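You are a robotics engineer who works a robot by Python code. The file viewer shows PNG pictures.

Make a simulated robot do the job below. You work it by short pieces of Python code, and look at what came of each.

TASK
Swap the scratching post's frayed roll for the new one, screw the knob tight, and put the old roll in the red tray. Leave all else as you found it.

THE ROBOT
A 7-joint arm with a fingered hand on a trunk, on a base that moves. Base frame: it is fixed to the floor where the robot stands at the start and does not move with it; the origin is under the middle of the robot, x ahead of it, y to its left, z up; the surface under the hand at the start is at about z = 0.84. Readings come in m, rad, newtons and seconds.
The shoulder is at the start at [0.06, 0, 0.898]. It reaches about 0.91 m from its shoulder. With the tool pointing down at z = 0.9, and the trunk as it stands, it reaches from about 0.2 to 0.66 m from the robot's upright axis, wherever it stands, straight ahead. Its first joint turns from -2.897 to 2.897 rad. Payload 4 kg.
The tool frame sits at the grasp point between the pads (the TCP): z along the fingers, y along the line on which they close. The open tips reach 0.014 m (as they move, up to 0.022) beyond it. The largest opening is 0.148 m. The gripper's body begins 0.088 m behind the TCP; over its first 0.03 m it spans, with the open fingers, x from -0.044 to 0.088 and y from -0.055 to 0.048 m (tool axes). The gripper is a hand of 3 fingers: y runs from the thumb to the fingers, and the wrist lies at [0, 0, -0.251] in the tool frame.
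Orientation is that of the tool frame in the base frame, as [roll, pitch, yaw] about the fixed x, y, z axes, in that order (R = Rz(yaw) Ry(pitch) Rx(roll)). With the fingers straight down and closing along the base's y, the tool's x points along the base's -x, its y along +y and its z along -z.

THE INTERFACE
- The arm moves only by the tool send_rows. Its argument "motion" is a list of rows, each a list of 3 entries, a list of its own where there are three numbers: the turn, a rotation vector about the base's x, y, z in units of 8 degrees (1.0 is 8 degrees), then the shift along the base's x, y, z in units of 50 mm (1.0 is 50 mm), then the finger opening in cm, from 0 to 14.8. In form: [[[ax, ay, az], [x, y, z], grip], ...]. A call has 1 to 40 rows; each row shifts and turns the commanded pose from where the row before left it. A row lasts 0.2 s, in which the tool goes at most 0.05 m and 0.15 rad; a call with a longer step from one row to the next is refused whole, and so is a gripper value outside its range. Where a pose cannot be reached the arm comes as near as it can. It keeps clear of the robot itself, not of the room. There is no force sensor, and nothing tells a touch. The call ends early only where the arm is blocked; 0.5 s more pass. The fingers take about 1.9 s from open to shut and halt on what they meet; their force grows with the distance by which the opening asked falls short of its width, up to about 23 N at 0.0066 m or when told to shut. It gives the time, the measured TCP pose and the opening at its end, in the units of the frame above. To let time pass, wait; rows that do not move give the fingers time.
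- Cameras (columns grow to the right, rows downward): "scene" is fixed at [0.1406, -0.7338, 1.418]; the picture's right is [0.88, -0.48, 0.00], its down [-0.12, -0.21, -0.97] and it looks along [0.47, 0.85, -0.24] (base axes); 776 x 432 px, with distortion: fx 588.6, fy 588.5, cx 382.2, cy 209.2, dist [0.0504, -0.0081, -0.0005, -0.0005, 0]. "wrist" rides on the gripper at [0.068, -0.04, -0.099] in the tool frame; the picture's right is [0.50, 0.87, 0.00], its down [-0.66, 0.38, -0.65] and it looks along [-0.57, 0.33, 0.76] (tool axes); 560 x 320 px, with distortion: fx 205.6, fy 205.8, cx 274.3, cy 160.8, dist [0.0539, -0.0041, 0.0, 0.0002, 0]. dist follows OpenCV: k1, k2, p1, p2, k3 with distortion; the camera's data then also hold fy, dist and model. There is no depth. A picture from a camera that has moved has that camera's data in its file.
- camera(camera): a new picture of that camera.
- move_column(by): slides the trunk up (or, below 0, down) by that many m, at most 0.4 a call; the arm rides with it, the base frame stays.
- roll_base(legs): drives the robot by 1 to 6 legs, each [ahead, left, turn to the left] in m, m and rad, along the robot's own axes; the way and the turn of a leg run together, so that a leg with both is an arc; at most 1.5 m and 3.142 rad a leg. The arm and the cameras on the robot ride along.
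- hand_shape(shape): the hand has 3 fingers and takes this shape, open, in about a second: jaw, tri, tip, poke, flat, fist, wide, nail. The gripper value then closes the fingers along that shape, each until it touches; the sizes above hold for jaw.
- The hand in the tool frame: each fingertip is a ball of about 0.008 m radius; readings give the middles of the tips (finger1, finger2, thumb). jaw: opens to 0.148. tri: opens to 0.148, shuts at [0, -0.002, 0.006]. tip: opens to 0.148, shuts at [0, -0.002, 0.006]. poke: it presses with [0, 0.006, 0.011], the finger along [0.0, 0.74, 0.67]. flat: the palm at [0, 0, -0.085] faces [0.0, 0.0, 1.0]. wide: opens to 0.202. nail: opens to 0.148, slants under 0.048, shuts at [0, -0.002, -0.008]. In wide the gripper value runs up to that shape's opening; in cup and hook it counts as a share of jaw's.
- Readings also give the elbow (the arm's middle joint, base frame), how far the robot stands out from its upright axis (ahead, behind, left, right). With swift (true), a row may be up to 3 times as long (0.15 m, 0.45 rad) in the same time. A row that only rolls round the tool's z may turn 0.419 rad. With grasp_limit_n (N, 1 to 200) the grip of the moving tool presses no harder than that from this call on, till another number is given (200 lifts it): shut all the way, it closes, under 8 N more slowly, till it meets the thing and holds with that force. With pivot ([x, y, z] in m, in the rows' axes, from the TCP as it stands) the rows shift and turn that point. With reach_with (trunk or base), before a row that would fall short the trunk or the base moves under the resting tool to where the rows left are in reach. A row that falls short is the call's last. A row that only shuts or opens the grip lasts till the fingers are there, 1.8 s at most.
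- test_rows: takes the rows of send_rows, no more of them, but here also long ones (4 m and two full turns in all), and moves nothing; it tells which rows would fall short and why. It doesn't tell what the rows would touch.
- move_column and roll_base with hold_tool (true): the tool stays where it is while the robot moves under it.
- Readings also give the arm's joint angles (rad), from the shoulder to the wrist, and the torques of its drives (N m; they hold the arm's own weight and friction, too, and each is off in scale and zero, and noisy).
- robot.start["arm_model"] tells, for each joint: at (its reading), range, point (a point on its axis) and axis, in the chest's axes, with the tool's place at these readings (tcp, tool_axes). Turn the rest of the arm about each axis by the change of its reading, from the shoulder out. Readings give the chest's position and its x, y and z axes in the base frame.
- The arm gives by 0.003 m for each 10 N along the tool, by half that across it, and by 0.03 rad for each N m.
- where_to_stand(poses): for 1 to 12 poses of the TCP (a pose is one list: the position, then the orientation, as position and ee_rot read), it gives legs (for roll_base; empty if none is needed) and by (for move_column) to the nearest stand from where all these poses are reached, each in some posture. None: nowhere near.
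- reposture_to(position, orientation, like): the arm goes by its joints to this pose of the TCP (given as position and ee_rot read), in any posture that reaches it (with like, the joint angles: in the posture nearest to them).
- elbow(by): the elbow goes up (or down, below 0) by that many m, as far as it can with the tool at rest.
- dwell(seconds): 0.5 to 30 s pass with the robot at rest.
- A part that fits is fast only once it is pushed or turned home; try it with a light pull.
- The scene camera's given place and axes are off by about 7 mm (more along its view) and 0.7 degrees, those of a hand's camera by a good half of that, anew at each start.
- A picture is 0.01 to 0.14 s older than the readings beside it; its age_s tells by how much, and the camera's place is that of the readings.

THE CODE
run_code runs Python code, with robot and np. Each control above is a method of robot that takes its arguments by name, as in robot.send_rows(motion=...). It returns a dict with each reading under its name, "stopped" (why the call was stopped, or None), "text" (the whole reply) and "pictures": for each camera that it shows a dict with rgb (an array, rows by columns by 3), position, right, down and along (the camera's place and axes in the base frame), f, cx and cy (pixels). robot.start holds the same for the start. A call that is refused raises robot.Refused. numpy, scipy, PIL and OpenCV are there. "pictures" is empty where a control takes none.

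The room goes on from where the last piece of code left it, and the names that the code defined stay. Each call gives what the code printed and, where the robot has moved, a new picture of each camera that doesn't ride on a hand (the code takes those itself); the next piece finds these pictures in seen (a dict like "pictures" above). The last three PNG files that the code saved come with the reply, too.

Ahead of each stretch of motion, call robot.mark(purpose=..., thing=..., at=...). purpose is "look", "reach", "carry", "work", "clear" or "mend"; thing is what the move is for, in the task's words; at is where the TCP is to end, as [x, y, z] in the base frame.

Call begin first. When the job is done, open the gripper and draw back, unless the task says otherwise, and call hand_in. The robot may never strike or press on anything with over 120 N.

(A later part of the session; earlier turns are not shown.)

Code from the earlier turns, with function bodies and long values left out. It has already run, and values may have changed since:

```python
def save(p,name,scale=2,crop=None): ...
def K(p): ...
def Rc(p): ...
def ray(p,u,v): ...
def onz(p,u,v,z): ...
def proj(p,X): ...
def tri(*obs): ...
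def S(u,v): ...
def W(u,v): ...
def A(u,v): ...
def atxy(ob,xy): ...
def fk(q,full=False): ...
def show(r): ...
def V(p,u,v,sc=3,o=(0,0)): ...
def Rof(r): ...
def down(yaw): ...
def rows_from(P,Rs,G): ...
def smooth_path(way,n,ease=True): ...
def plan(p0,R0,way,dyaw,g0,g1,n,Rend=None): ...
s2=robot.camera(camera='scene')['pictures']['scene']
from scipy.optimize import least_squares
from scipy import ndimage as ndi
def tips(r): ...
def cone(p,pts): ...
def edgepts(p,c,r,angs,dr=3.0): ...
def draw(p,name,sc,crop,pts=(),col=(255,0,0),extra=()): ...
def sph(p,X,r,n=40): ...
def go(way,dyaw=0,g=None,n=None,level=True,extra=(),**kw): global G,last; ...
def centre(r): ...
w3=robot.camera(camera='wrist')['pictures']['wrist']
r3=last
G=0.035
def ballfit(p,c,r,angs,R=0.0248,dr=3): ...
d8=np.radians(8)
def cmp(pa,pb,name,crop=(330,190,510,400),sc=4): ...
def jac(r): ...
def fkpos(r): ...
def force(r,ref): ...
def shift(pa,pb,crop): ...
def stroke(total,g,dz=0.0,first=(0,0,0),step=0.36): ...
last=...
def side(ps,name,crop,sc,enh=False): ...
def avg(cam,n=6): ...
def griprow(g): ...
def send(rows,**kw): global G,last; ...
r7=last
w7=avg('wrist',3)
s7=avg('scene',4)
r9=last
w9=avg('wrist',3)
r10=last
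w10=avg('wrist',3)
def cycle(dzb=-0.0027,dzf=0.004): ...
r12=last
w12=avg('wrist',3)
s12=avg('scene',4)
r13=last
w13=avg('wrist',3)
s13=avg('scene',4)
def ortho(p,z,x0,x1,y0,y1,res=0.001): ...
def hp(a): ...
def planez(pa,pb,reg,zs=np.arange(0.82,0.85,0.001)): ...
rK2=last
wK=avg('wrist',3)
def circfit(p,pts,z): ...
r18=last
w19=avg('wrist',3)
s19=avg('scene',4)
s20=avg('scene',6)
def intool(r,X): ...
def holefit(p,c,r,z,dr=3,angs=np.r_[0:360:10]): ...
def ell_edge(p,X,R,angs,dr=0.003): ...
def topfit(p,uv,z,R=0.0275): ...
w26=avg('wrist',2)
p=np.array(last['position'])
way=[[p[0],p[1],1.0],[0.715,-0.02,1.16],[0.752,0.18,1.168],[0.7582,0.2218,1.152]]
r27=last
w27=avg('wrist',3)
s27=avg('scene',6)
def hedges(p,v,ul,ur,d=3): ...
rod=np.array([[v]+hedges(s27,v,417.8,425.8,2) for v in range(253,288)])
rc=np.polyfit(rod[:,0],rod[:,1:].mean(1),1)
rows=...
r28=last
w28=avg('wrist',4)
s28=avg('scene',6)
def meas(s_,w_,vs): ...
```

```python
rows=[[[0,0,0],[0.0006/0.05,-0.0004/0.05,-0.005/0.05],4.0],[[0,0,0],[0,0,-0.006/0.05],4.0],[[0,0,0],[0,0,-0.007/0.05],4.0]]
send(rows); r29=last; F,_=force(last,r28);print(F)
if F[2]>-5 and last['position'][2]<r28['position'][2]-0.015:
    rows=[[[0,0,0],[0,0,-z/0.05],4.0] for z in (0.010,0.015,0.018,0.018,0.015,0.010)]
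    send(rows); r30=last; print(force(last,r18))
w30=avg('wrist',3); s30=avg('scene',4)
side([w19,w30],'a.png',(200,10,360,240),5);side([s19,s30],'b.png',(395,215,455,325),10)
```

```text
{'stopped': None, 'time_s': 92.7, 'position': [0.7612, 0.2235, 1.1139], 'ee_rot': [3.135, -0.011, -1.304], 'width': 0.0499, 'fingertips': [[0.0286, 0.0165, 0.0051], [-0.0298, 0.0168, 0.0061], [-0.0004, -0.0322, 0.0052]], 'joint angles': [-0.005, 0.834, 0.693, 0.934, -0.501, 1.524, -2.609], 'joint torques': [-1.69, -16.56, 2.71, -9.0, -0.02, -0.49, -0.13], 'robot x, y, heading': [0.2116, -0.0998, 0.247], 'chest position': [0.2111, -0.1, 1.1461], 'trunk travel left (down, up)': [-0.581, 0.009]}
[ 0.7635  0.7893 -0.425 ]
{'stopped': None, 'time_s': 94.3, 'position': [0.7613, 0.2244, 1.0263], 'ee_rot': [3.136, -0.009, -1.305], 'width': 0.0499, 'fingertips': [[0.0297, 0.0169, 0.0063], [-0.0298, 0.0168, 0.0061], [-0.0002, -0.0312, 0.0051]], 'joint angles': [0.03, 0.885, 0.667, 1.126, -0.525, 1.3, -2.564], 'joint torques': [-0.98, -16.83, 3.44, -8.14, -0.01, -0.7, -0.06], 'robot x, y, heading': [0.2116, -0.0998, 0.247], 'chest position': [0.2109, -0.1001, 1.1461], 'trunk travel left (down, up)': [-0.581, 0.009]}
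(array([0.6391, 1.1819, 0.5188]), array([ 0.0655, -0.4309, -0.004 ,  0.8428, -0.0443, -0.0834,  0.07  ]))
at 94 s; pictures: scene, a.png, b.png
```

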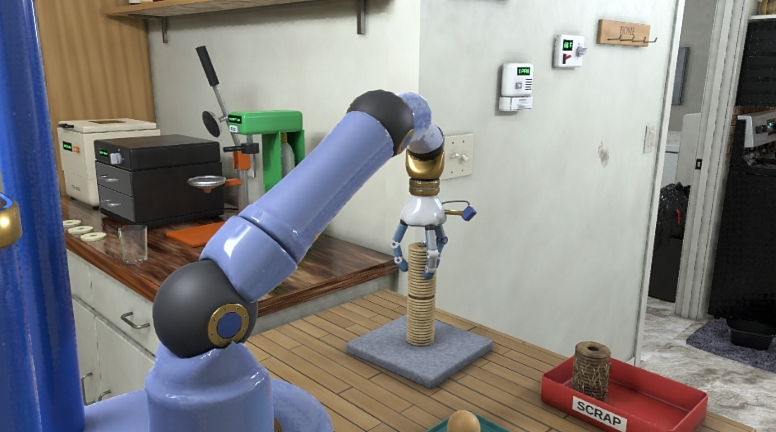

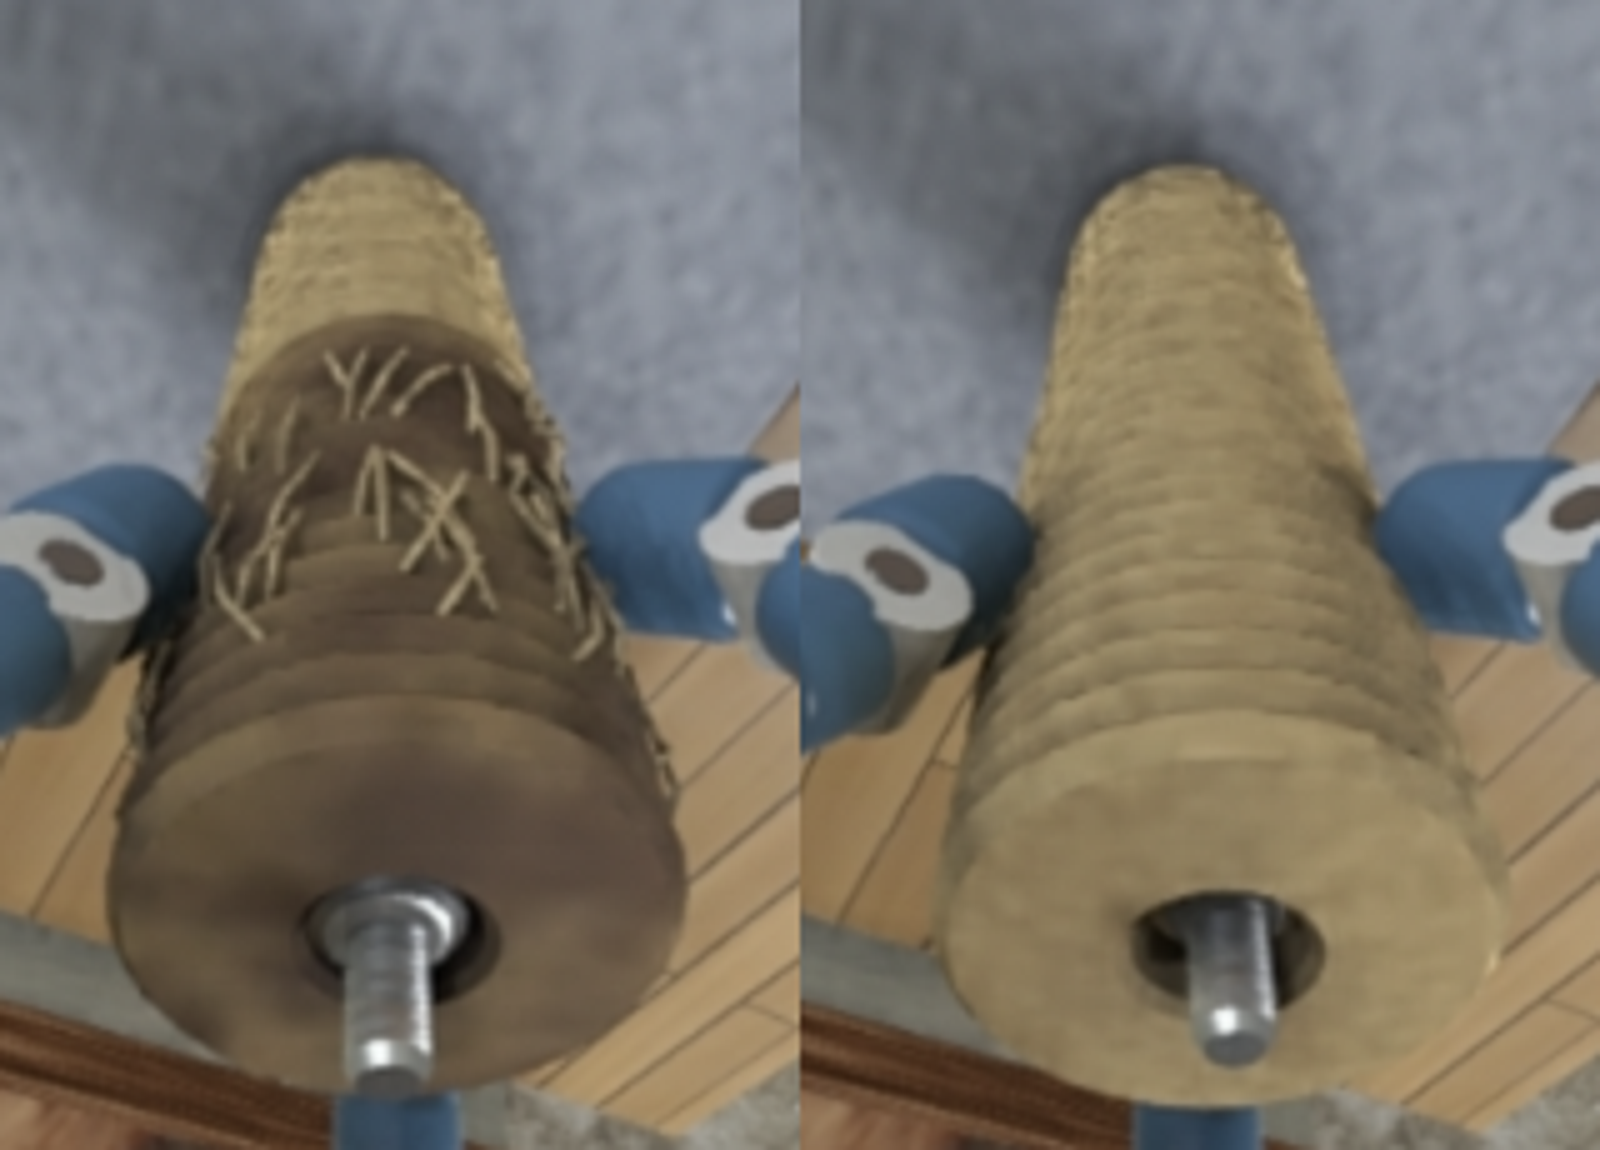

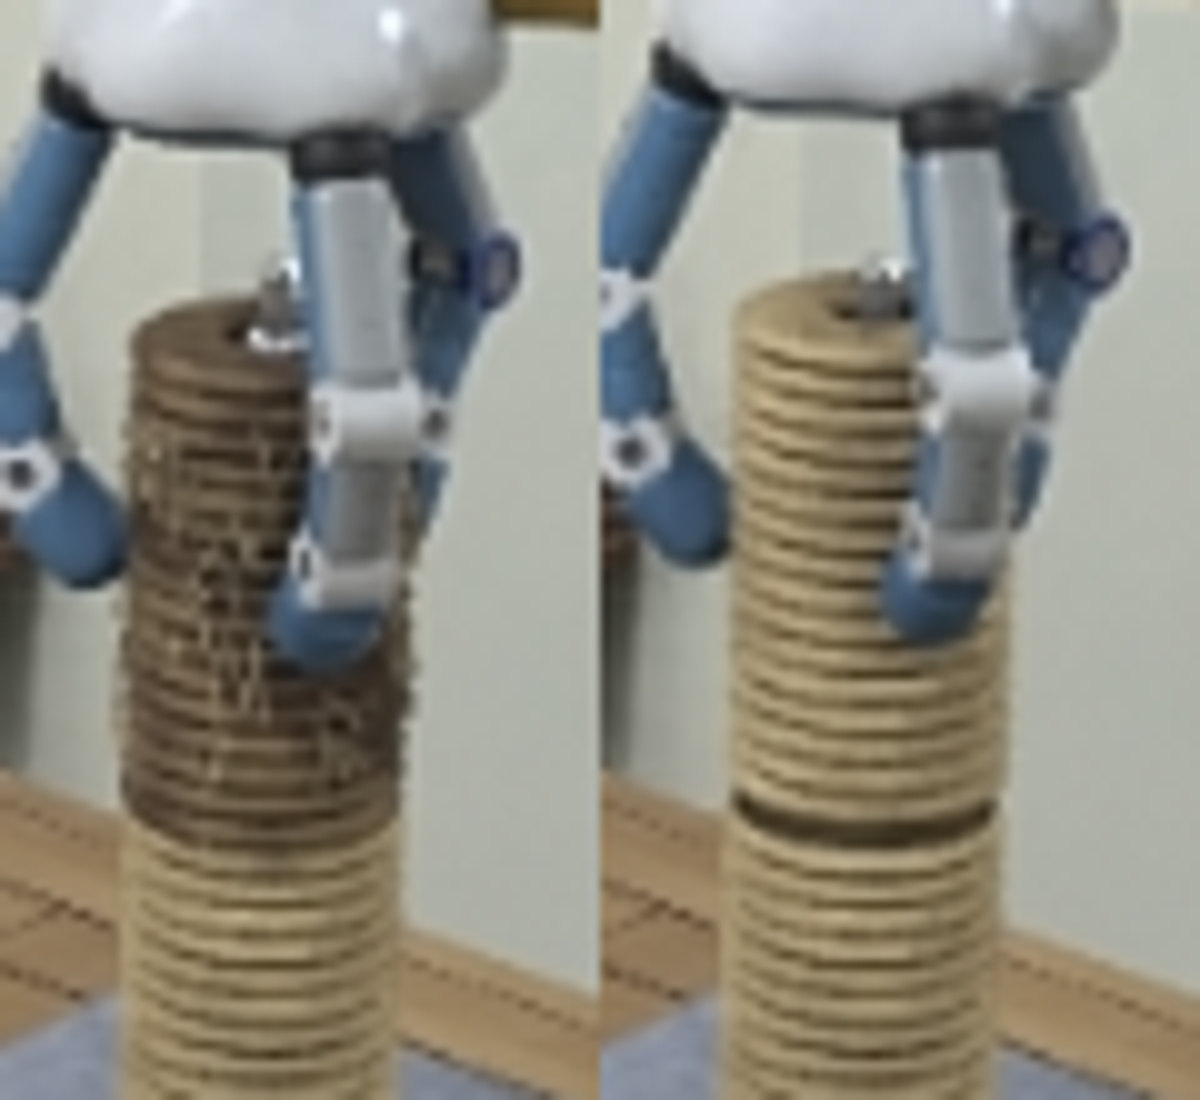

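```python
send([[[0,0,0],[0,0,-0.004/0.05],4.0],[[0,0,0],[0,0,-0.0025/0.05],4.0]]); print(force(last,r30))
robot.mark(purpose='clear',thing='new roll',at=[0.758,0.222,1.10])
send(griprow(0.08))
p=np.array(last['position'])
KN=np.array([0.6385,-0.085])
way=[[p[0],p[1],1.10],[p[0]-0.004,p[1]-0.012,1.135],[0.69,0.05,1.10],[KN[0],KN[1],0.99],[KN[0],KN[1],0.925]]
print(smooth_path([p]+way,17))
robot.mark(purpose='reach',thing='knob',at=[KN[0],KN[1],0.88])
go(way,dyaw=-0.59,n=17); r31=last
w31=avg('wrist',3); save(w31,'w.png',3); s31=avg('scene',6); side([s2,s31],'b.png',(395,215,455,355),8)
```

```text
{'stopped': None, 'time_s': 94.8, 'position': [0.762, 0.2243, 1.0213], 'ee_rot': [3.138, -0.009, -1.305], 'width': 0.0499, 'fingertips': [[0.0297, 0.0169, 0.0063], [-0.0298, 0.0168, 0.0061], [-0.0002, -0.0312, 0.0051]], 'joint angles': [0.03, 0.888, 0.663, 1.134, -0.527, 1.286, -2.562], 'joint torques': [-0.59, -15.5, 3.15, -7.28, -0.06, -0.79, -0.12], 'robot x, y, heading': [0.2116, -0.0998, 0.247], 'chest position': [0.2108, -0.1002, 1.1462], 'trunk travel left (down, up)': [-0.581, 0.009]}
(array([ 0.3522, -0.0215, -2.6325]), array([ 0.271 , -0.0725,  0.1854,  0.2399,  0.0136, -0.0313, -0.06  ]))
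{'stopped': None, 'time_s': 96.2, 'position': [0.7614, 0.2236, 1.02], 'ee_rot': [3.136, -0.011, -1.305], 'width': 0.0791, 'fingertips': [[0.0415, 0.0236, 0.0071], [-0.0417, 0.025, 0.0058], [0.0001, -0.0476, 0.0058]], 'joint angles': [0.03, 0.892, 0.663, 1.134, -0.529, 1.286, -2.562], 'joint torques': [-1.03, -16.43, 3.37, -8.06, -0.01, -0.24, -0.11], 'robot x, y, heading': [0.2116, -0.0998, 0.247], 'chest position': [0.211, -0.1, 1.1461], 'trunk travel left (down, up)': [-0.581, 0.009]}
[[ 0.7614  0.2236  1.02  ]
 [ 0.7614  0.2236  1.038 ]
 [ 0.7614  0.2236  1.0607]
 [ 0.7611  0.2227  1.0875]
 [ 0.7594  0.2177  1.1173]
 [ 0.7482  0.1898  1.1263]
 [ 0.7347  0.1572  1.1227]
 [ 0.7207  0.1236  1.1159]
 [ 0.7067  0.0897  1.1059]
 [ 0.6933  0.0565  1.0922]
 [ 0.6807  0.0249  1.0752]
 [ 0.6693 -0.0042  1.0554]
 [ 0.6592 -0.0306  1.034 ]
 [ 0.6503 -0.054   1.012 ]
 [ 0.6431 -0.0728  0.9894]
 [ 0.6389 -0.084   0.9656]
 [ 0.6385 -0.085   0.943 ]
 [ 0.6385 -0.085   0.925 ]]
{'stopped': None, 'time_s': 100.1, 'position': [0.6395, -0.0862, 0.9239], 'ee_rot': [3.137, 0.004, -1.887], 'width': 0.0792, 'fingertips': [[0.0415, 0.0236, 0.0071], [-0.0417, 0.025, 0.0058], [0.0001, -0.0476, 0.0058]], 'joint angles': [0.656, 0.482, 0.461, 2.168, -0.377, 0.572, -2.494], 'joint torques': [-1.63, -10.57, 1.59, -5.49, -0.01, -0.31, -0.05], 'robot x, y, heading': [0.2116, -0.0998, 0.247], 'chest position': [0.2107, -0.1, 1.1461], 'trunk travel left (down, up)': [-0.581, 0.009]}
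at 100 s; pictures: scene, w.png, b.png
```

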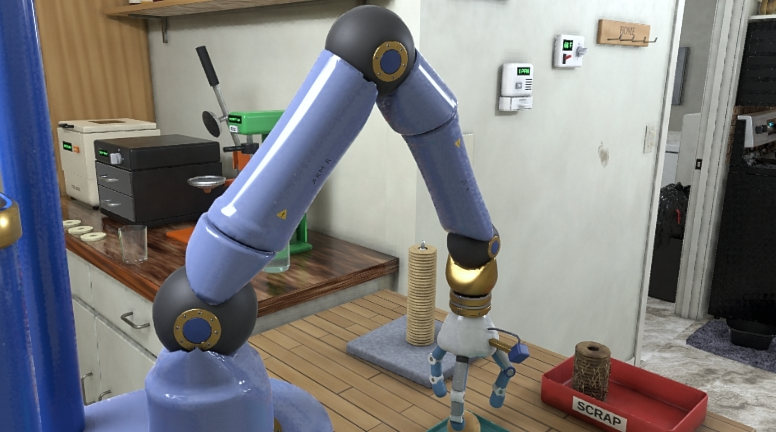

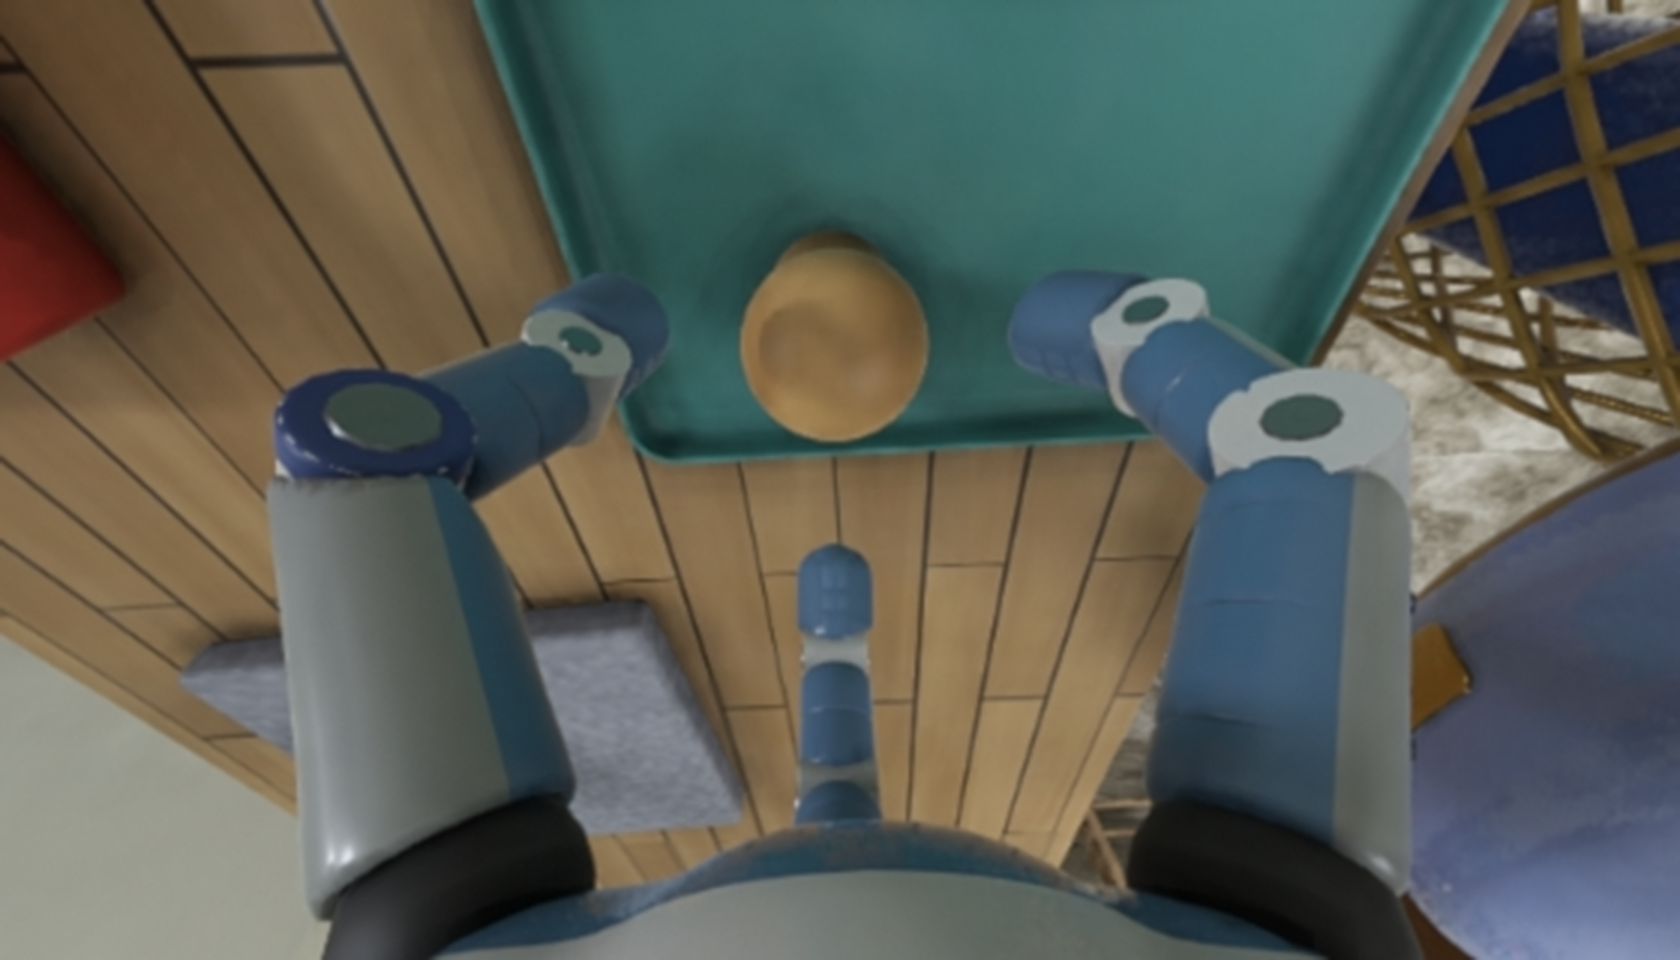

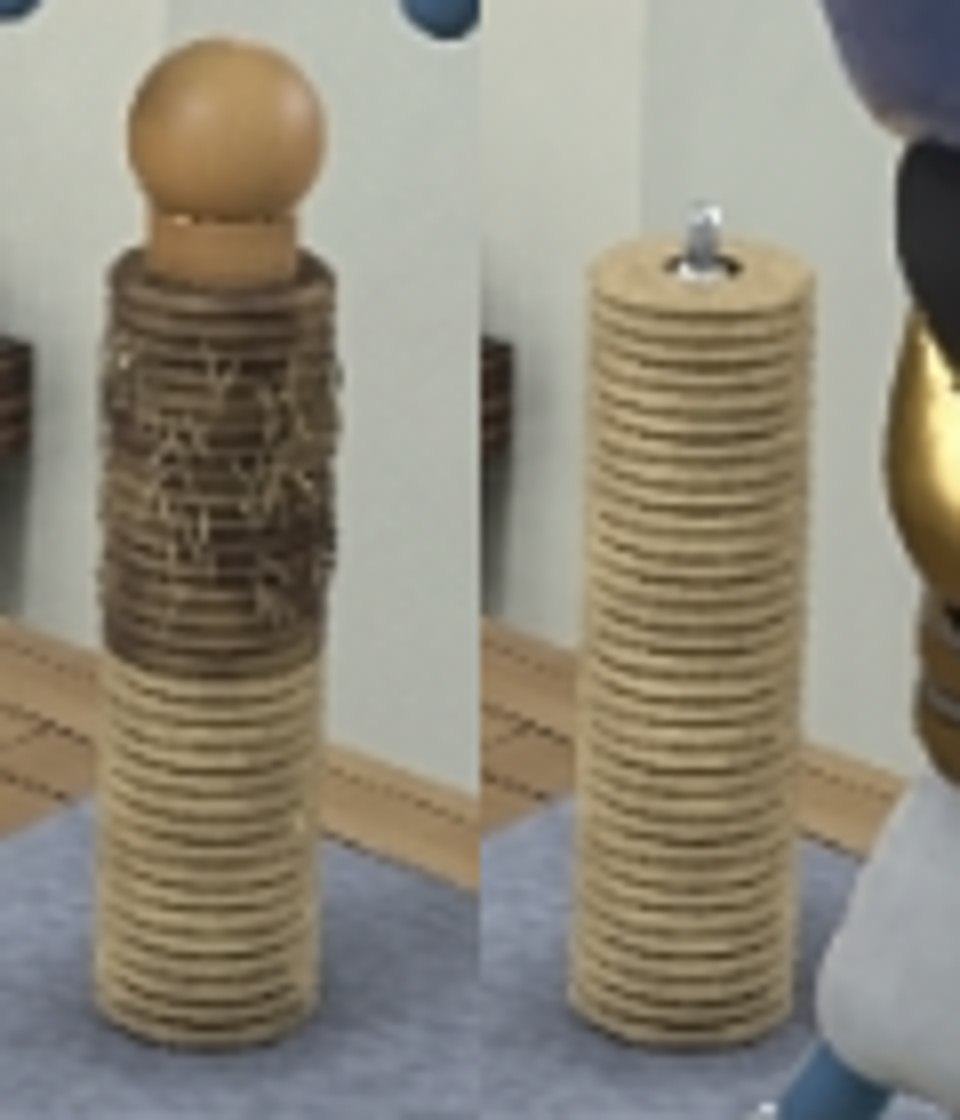

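```python
def ball2(p,c,R=0.0248,z=None,angs=np.r_[-20:200:8],r0=31):
    # outline search about a predicted sphere
    X=np.array(p['position'])+ray(p,*c)[1]*R/np.sin(np.arctan(r0/p['f']))
    for it in range(3):
        o=sph(p,X,R,90);cc=o.mean(0);im=np.asarray(p['rgb']).astype(float);E=[]
        for q in o:
            a=np.degrees(np.arctan2(*(q-cc)[::-1]))%360
            if not angs(a): continue
            n=(q-cc)/np.linalg.norm(q-cc);t=np.linspace(-2.5,2.5,51);uv=q+np.outer(t,n)
            prof=np.array([ndi.map_coordinates(im[...,k],[uv[:,1],uv[:,0]],order=3) for k in range(3)])
            E.append(uv[np.argmax(np.linalg.norm(np.gradient(prof,axis=1),axis=0))])
        E=np.array(E);D=np.array([ray(p,*e)[1] for e in E]);O=np.array(p['position'])
        f=least_squares(lambda x:np.linalg.norm(np.cross(D,x-O),axis=1)-R,X,loss='soft_l1',f_scale=2e-4);X=f.x
    return X,np.std(f.fun),E
X,sd,E=ball2(w31,V(w31,834,342)[1:],angs=lambda a:not(235<a<305),r0=31);print(X,sd,intool(r31,X))
X2,sd,E=ball2(wK,(200+(1173-800)/5,60+452/5),angs=lambda a:not(235<a<305),r0=39.5);print(X2,sd,intool(rK2,X2))
for nm,p,r in [('3',w3,r3),('7',w7,r7),('9',w9,r9),('10',w10,r10),('12',w12,r12),('13',w13,r13)]:
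    Xb,sd,E=ball2(p,(277.5,147.5),angs=lambda a:(5<a<70) or (110<a<175),r0=39.5);print(nm,Xb,round(sd,5),intool(r,Xb))
```

```text
[ 0.6374 -0.084   0.8748] 8.539769359332913e-05 [-0.0012  0.0025  0.0491]
[ 0.636  -0.0846  0.8742] 0.00013363998605561348 [-0.0008  0.001   0.0038]
3 [0.7575 0.2199 1.0905] 0.00052 [ 0.0009 -0.0015  0.0032]
7 [0.756  0.2212 1.0918] 0.00049 [-0.0004  0.0016  0.007 ]
9 [0.7562 0.2217 1.0933] 0.00045 [-0.0004  0.0017  0.005 ]
10 [0.7557 0.2205 1.0934] 0.00036 [0.0012 0.0041 0.0086]
12 [0.7556 0.2212 1.0962] 0.00032 [-0.0005  0.0018  0.0087]
13 [0.755  0.2221 1.1002] 0.0004 [-0.0032  0.0004  0.0074]
at 100 s; pictures: none, as the robot has not moved
```

```python
go([[0.6388,-0.0853,0.8795]],g=0.066,n=3); r32=last; w32=avg('wrist',2)
send(griprow(0.035)); r33=last; w33=avg('wrist',3)
robot.mark(purpose='carry',thing='knob',at=[0.758,0.2222,1.104])
p=np.array(last['position'])
way=[[p[0],p[1],0.99],[0.69,0.05,1.12],[0.752,0.205,1.145],[0.758,0.2222,1.124]]
P=smooth_path([p]+way,16);print(P)
rows=plan(p,Rof(last),way,0.80,G,G,16,Rend=down(last['ee_rot'][2]+0.80))
t=robot.test_rows(motion=rows);print(t['text'])
if t['text'].startswith('every'):
    send(rows); r34=last
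    w34=avg('wrist',4); s34=avg('scene',8)
    side([w32,w33,w34],'a.png',(220,40,340,220),5); side([s13,s34],'b.png',(398,195,448,265),14)
```

```text
{'stopped': None, 'time_s': 101.0, 'position': [0.6392, -0.083, 0.88], 'ee_rot': [-3.138, -0.006, -1.886], 'width': 0.058, 'fingertips': [[0.0295, 0.0158, 0.0041], [-0.0273, 0.016, 0.0039], [0.0003, -0.0358, 0.0048]], 'joint angles': [0.564, 0.583, 0.365, 2.178, -0.478, 0.456, -2.391], 'joint torques': [-1.55, -11.92, 1.53, -4.33, -0.05, -0.32, -0.07], 'robot x, y, heading': [0.2116, -0.0998, 0.247], 'chest position': [0.2109, -0.1, 1.1461], 'trunk travel left (down, up)': [-0.581, 0.009]}
{'stopped': None, 'time_s': 102.2, 'position': [0.6393, -0.0831, 0.8802], 'ee_rot': [-3.136, -0.006, -1.886], 'width': 0.0454, 'fingertips': [[0.0243, 0.0138, 0.0052], [-0.0238, 0.0144, 0.0054], [0.0004, -0.0284, 0.0051]], 'joint angles': [0.562, 0.583, 0.365, 2.18, -0.478, 0.454, -2.391], 'joint torques': [-1.06, -11.7, 1.68, -4.88, 0.03, -0.2, -0.11], 'robot x, y, heading': [0.2116, -0.0998, 0.247], 'chest position': [0.211, -0.1001, 1.1461], 'trunk travel left (down, up)': [-0.581, 0.009]}
[[ 0.6393 -0.0831  0.8802]
 [ 0.6393 -0.0831  0.898 ]
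 [ 0.6393 -0.0831  0.9207]
 [ 0.6396 -0.0823  0.9476]
 [ 0.6427 -0.0742  0.9766]
 [ 0.6486 -0.0586  1.0054]
 [ 0.6566 -0.0377  1.0328]
 [ 0.666  -0.013   1.0584]
 [ 0.6765  0.0143  1.0819]
 [ 0.6879  0.0438  1.1021]
 [ 0.7001  0.0749  1.1175]
 [ 0.7125  0.1063  1.1281]
 [ 0.7247  0.1367  1.134 ]
 [ 0.7359  0.1648  1.1376]
 [ 0.7458  0.1898  1.1393]
 [ 0.7539  0.2107  1.1366]
 [ 0.758   0.2222  1.124 ]]
every row is in reach
fingertips at the last pose, as now bent (base frame): [[0.754, 0.194, 1.12], [0.732, 0.236, 1.12], [0.781, 0.234, 1.119]]
{'stopped': None, 'time_s': 106.1, 'position': [0.757, 0.2214, 1.1243], 'ee_rot': [3.139, 0.003, -1.091], 'width': 0.0453, 'fingertips': [[0.0243, 0.0138, 0.0052], [-0.0238, 0.0144, 0.0054], [0.0004, -0.0284, 0.0051]], 'joint angles': [0.031, 0.817, 0.749, 0.96, -0.517, 1.529, -2.808], 'joint torques': [-0.82, -16.43, 3.28, -8.35, 0.11, -0.36, -0.11], 'robot x, y, heading': [0.2116, -0.0998, 0.247], 'chest position': [0.2111, -0.1001, 1.1461], 'trunk travel left (down, up)': [-0.581, 0.009]}
at 106 s; pictures: scene, a.png, b.png
```

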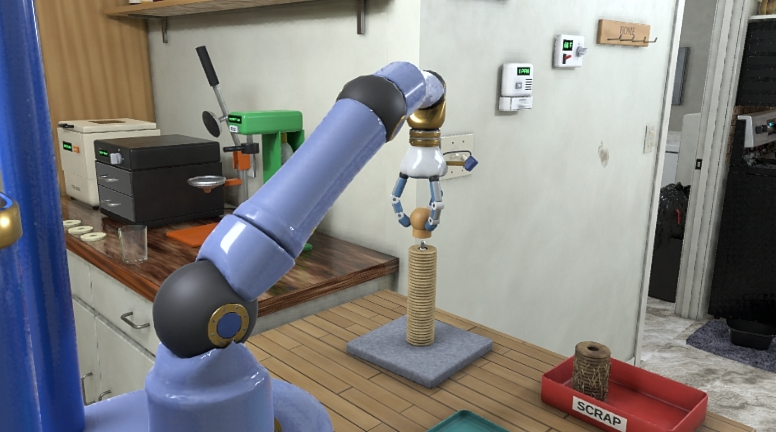

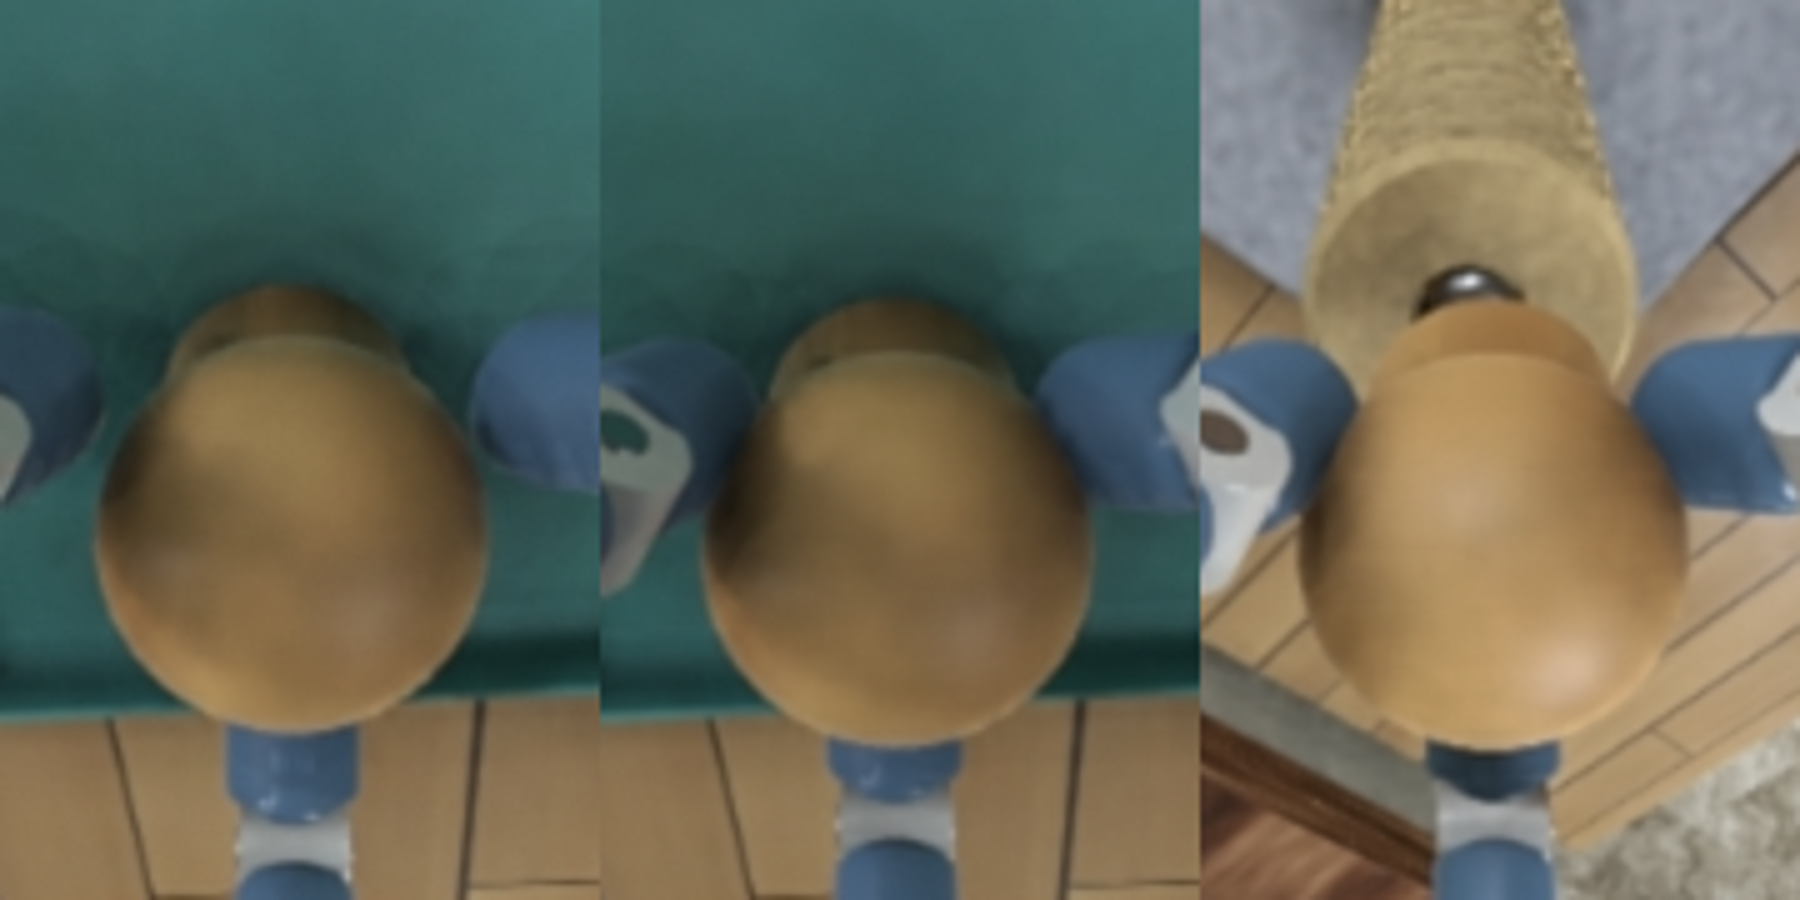

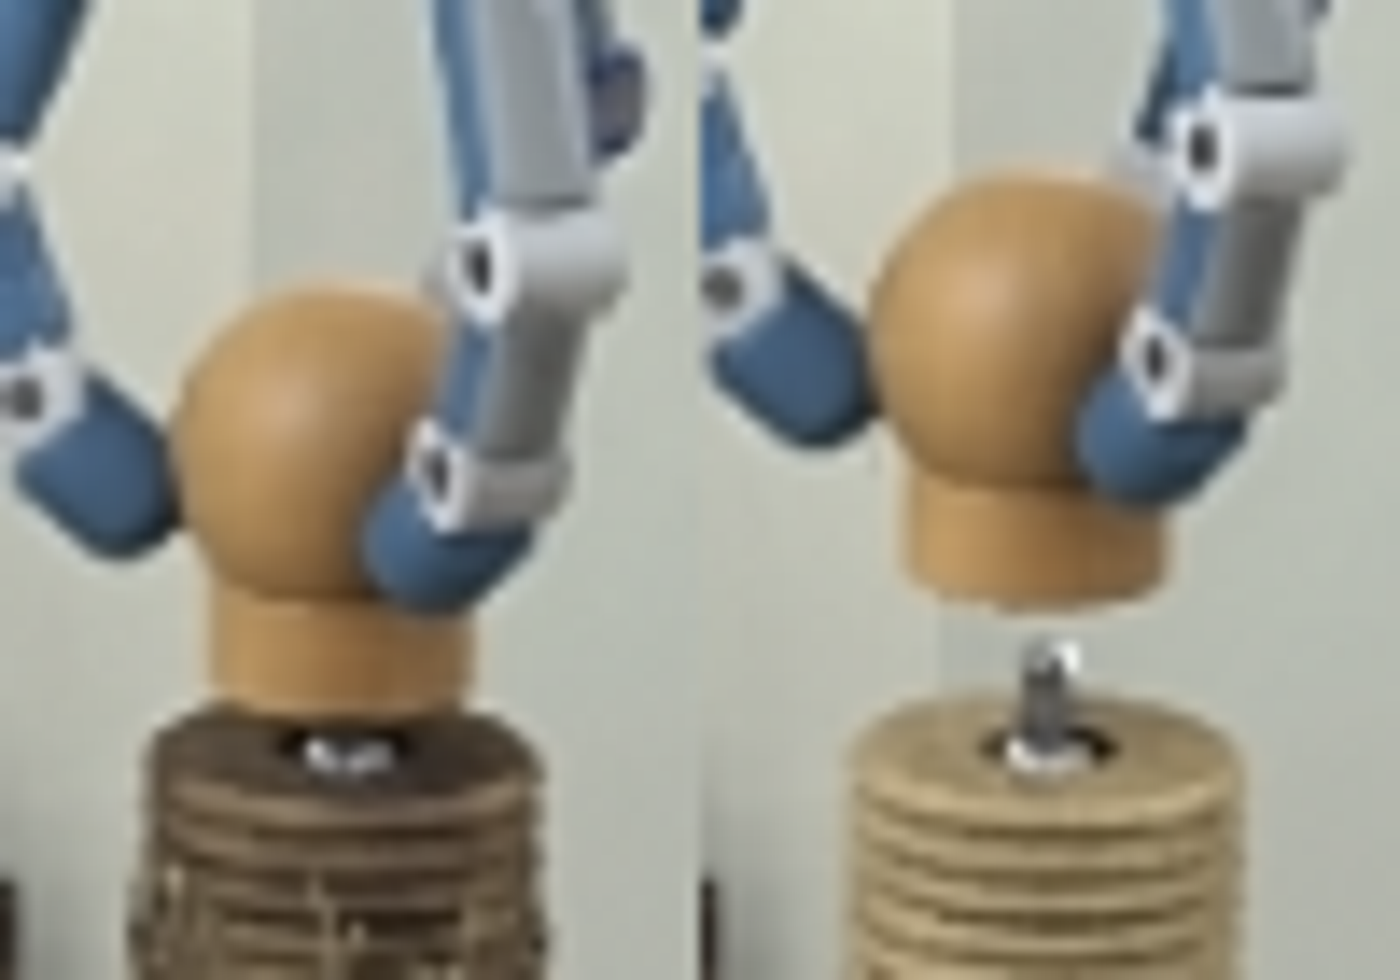

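```python
def knobmeas(s_,w_,r_,vs):
    # scene: neck against the rod's line
    e=np.array([hedges(s_,v,412.5,431.5,2.5) for v in vs]);du=e.mean(1)-np.polyval(rc,np.array(vs));print('neck du',du,'w',(e[:,1]-e[:,0]))
    zb=r_['position'][2]-0.0437
    az=np.arctan2(w_['along'][1],w_['along'][0])
    X0=np.r_[np.array(r_['position'][:2])+0.002*np.array([np.cos(az),np.sin(az)]),zb]
    for it in range(2):
        e1=ell_edge(w_,X0,0.019,az+np.pi+np.radians(np.r_[-75:76:5]),0.003)
        P=np.array([onz(w_,u,v,zb)[:2] for u,v in e1]);f=least_squares(lambda x:np.hypot(*(P-x).T)-0.019,X0[:2],loss='soft_l1',f_scale=2e-4);X0[:2]=f.x
    print('neck',X0,np.std(f.fun),circfit(w_,e1,zb))
    X1=np.array([0.756,0.2232,1.0525])
    e2=ell_edge(w_,X1,0.0282,az+np.radians(np.r_[60:100:4,-100:-60:4]),0.003);print('roll',circfit(w_,e2,1.0525))
    P=np.array([onz(w_,u,v,1.0525)[:2] for u,v in e2]);rt=np.array(w_['right'][:2]);pr=P@rt
    lat=(np.sort(pr)[:3].mean()+np.sort(pr)[-3:].mean())/2
    print('lateral offset of neck',X0[:2]@rt-lat,'right',rt)
    Xb,sd,E=ball2(w_,(278.5,148.5),angs=lambda a:(5<a<70) or (110<a<175),r0=39.5);print('ball',Xb,sd,Xb[:2]@rt-lat)
    draw(w_,'a.png',8,(225,55,335,200),np.vstack([e1,e2,E]))
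    return X0,lat
knobmeas(s34,w34,r34,[230,231,232,233,234,235])
for nm,p in (('2',s2),('7',s7),('12',s12),('13',s13)):
    vs=[243,244,245] if nm in '27' else [240,241,242,243]
    e=np.array([hedges(p,v,413,432,2.5) for v in vs]);print(nm,e.mean(1)-np.polyval(rc,np.array(vs)))
rod=np.array([[v]+hedges(s34,v,420.7,424.3,1.2) for v in range(243,247)]);print(rod[:,1:].mean(1)-np.polyval(rc,rod[:,0]))
print([round(np.mean(hedges(s34,v,407.8,436,2.5))-np.polyval(rc,v),2) for v in range(250,280,3)])
```

```text
neck du [ 0.5341 -0.5326 -0.7035 -0.6661 -0.6912 -0.6538] w [20.9583 18.9583 18.6667 18.7917 18.7083 18.5   ]
neck [0.7556 0.2225 1.0806] 0.0014861793394107033 (array([0.7516, 0.2245, 0.0222]), np.float64(0.0012782663543845873))
roll (array([0.7572, 0.2201, 0.0288]), np.float64(0.0008406126506064486))
lateral offset of neck -0.0003989742664973761 right [-0.5391 -0.8422]
ball [0.7513 0.2211 1.1165] 0.00046736324327252635 0.0031088858075586367
2 [0.3538 0.3079 0.0536]
7 [ 0.583   0.0371 -0.4047]
12 [0.2208 0.0498 0.0664 0.083 ]
13 [-0.0917 -0.0752 -0.1003 -0.0837]
[0.0505 0.1271 0.5236 0.2602]
[np.float64(0.58), np.float64(1.57), np.float64(0.34), np.float64(0.56), np.float64(1.59), np.float64(0.24), np.float64(0.36), np.float64(1.45), np.float64(0.08), np.float64(0.17)]
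at 106 s; pictures: a.png
```

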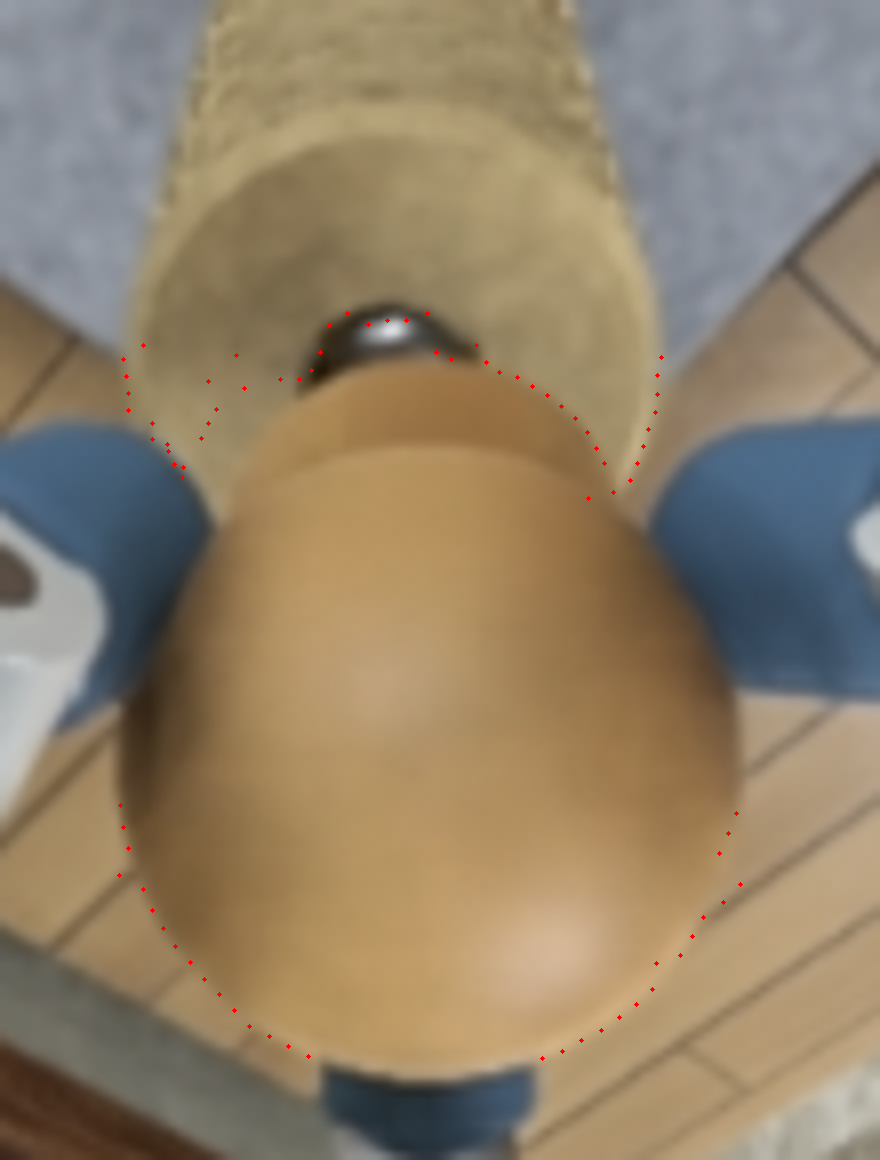

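```python
send([[[0,0,0],[0.0028/0.05,0.0014/0.05,-0.003/0.05],3.5],[[0,0,0],[0,0,-0.003/0.05],3.5]]); r35=last
w35=avg('wrist',4); s35=avg('scene',8)
vs=[233,234,235,236,237,238];e=np.array([hedges(s35,v,413,432,2.5) for v in vs]);print(e.mean(1)-np.polyval(rc,np.array(vs)))
draw(w35,'a.png',8,(225,55,335,200),[(u,v) for u in (274,276,278) for v in (60,100,120,150,195)])
side([s34,s35],'b.png',(398,195,448,265),14)
```

```text
{'stopped': None, 'time_s': 106.8, 'position': [0.759, 0.2212, 1.1185], 'ee_rot': [3.139, 0.003, -1.091], 'width': 0.0453, 'fingertips': [[0.0243, 0.0138, 0.0052], [-0.0238, 0.0144, 0.0054], [0.0004, -0.0284, 0.0051]], 'joint angles': [0.03, 0.826, 0.745, 0.956, -0.52, 1.52, -2.81], 'joint torques': [-0.53, -16.63, 3.22, -7.97, 0.04, -0.36, -0.11], 'robot x, y, heading': [0.2116, -0.0998, 0.247], 'chest position': [0.211, -0.1001, 1.1461], 'trunk travel left (down, up)': [-0.581, 0.009]}
[-0.0411 -0.0662 -0.0496 -0.0331 -0.0165  0.0418]
at 107 s; pictures: scene, a.png, b.png
```

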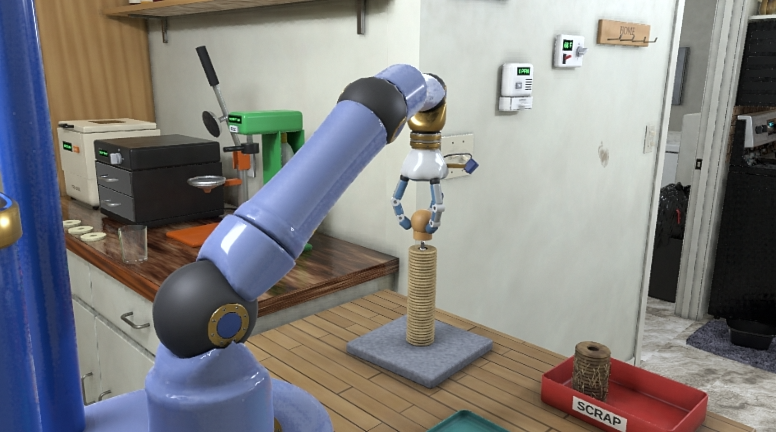

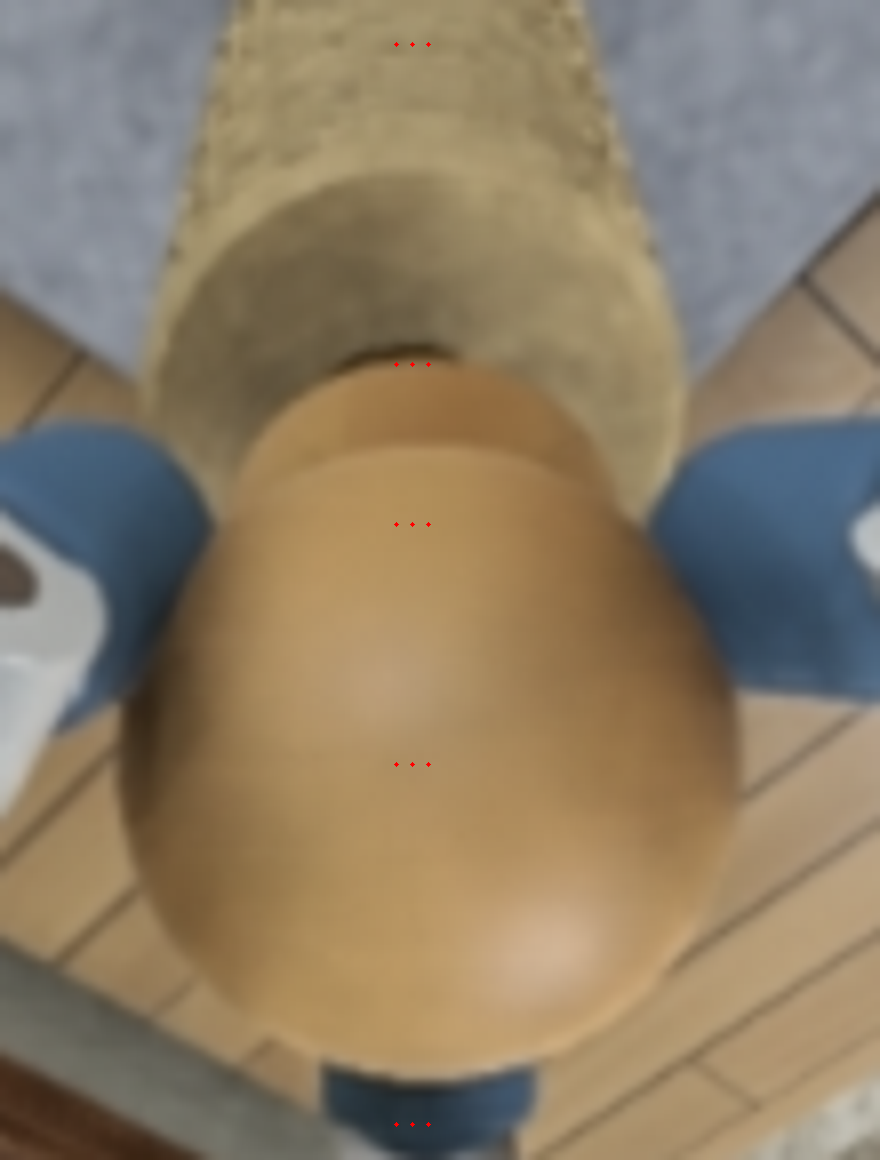

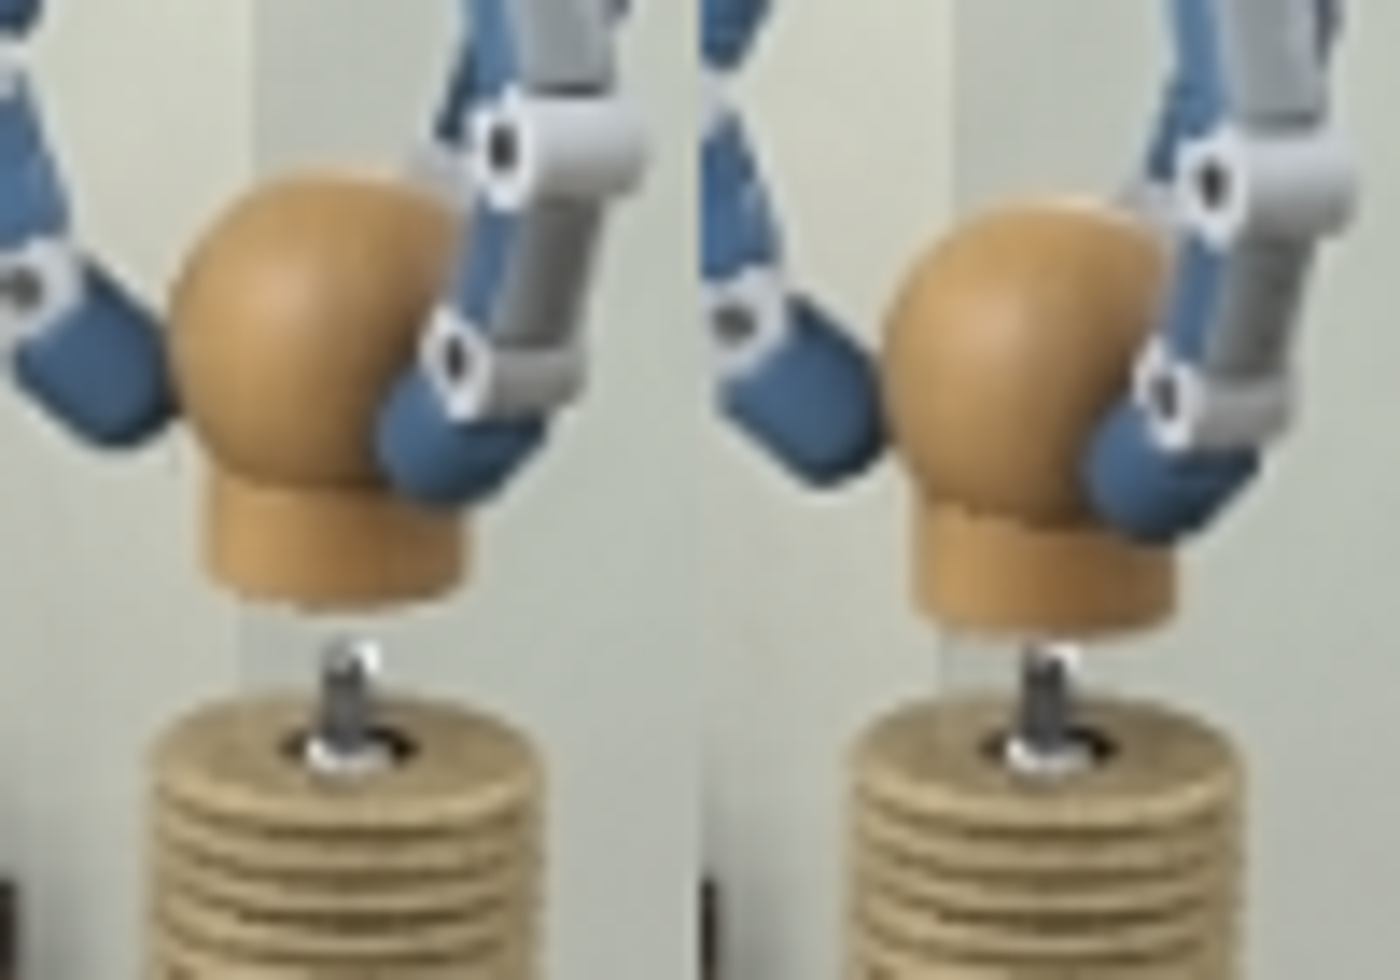

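```python
send([[[0,0,0],[0.0008/0.05,0.0007/0.05,-0.003/0.05],3.5],[[0,0,0],[0,0,-0.004/0.05],3.5],[[0,0,0],[0,0,-0.004/0.05],3.5]]); r36=last; F=force(last,r35)[0];print(F)
if F[2]>-4:
    send([[[0,0,0],[0,0,-0.003/0.05],3.5],[[0,0,0],[0,0,-0.002/0.05],3.5]]); r36=last; print(force(last,r35))
w36=avg('wrist',3); s36=avg('scene',6)
side([s12,s13,s36],'b.png',(398,202,448,272),10); side([w35,w36],'a.png',(200,60,360,220),5)
```

```text
{'stopped': None, 'time_s': 107.7, 'position': [0.7598, 0.2218, 1.1078], 'ee_rot': [3.14, 0.006, -1.093], 'width': 0.0453, 'fingertips': [[0.0232, 0.0141, 0.0039], [-0.0243, 0.0145, 0.0046], [0.0004, -0.0284, 0.0051]], 'joint angles': [0.033, 0.833, 0.742, 0.981, -0.522, 1.494, -2.803], 'joint torques': [-1.11, -16.94, 3.26, -8.11, 0.13, -0.49, -0.11], 'robot x, y, heading': [0.2116, -0.0998, 0.247], 'chest position': [0.2111, -0.1, 1.1461], 'trunk travel left (down, up)': [-0.581, 0.009]}
[0.049  0.6875 0.4203]
{'stopped': None, 'time_s': 108.3, 'position': [0.7587, 0.2213, 1.1027], 'ee_rot': [3.141, 0.004, -1.092], 'width': 0.0451, 'fingertips': [[0.0232, 0.0141, 0.0039], [-0.0243, 0.0145, 0.0046], [0.0004, -0.0284, 0.0051]], 'joint angles': [0.038, 0.833, 0.742, 0.998, -0.524, 1.475, -2.8], 'joint torques': [-1.6, -16.41, 3.88, -8.28, 0.19, -1.11, -0.09], 'robot x, y, heading': [0.2116, -0.0998, 0.247], 'chest position': [0.2109, -0.0988, 1.1459], 'trunk travel left (down, up)': [-0.581, 0.009]}
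(array([ 1.4804,  2.7753, -0.5578]), array([-0.1623,  0.0033,  0.0539,  0.0201, -0.0517,  0.0117,  0.02  ]))
at 108 s; pictures: scene, b.png, a.png
```

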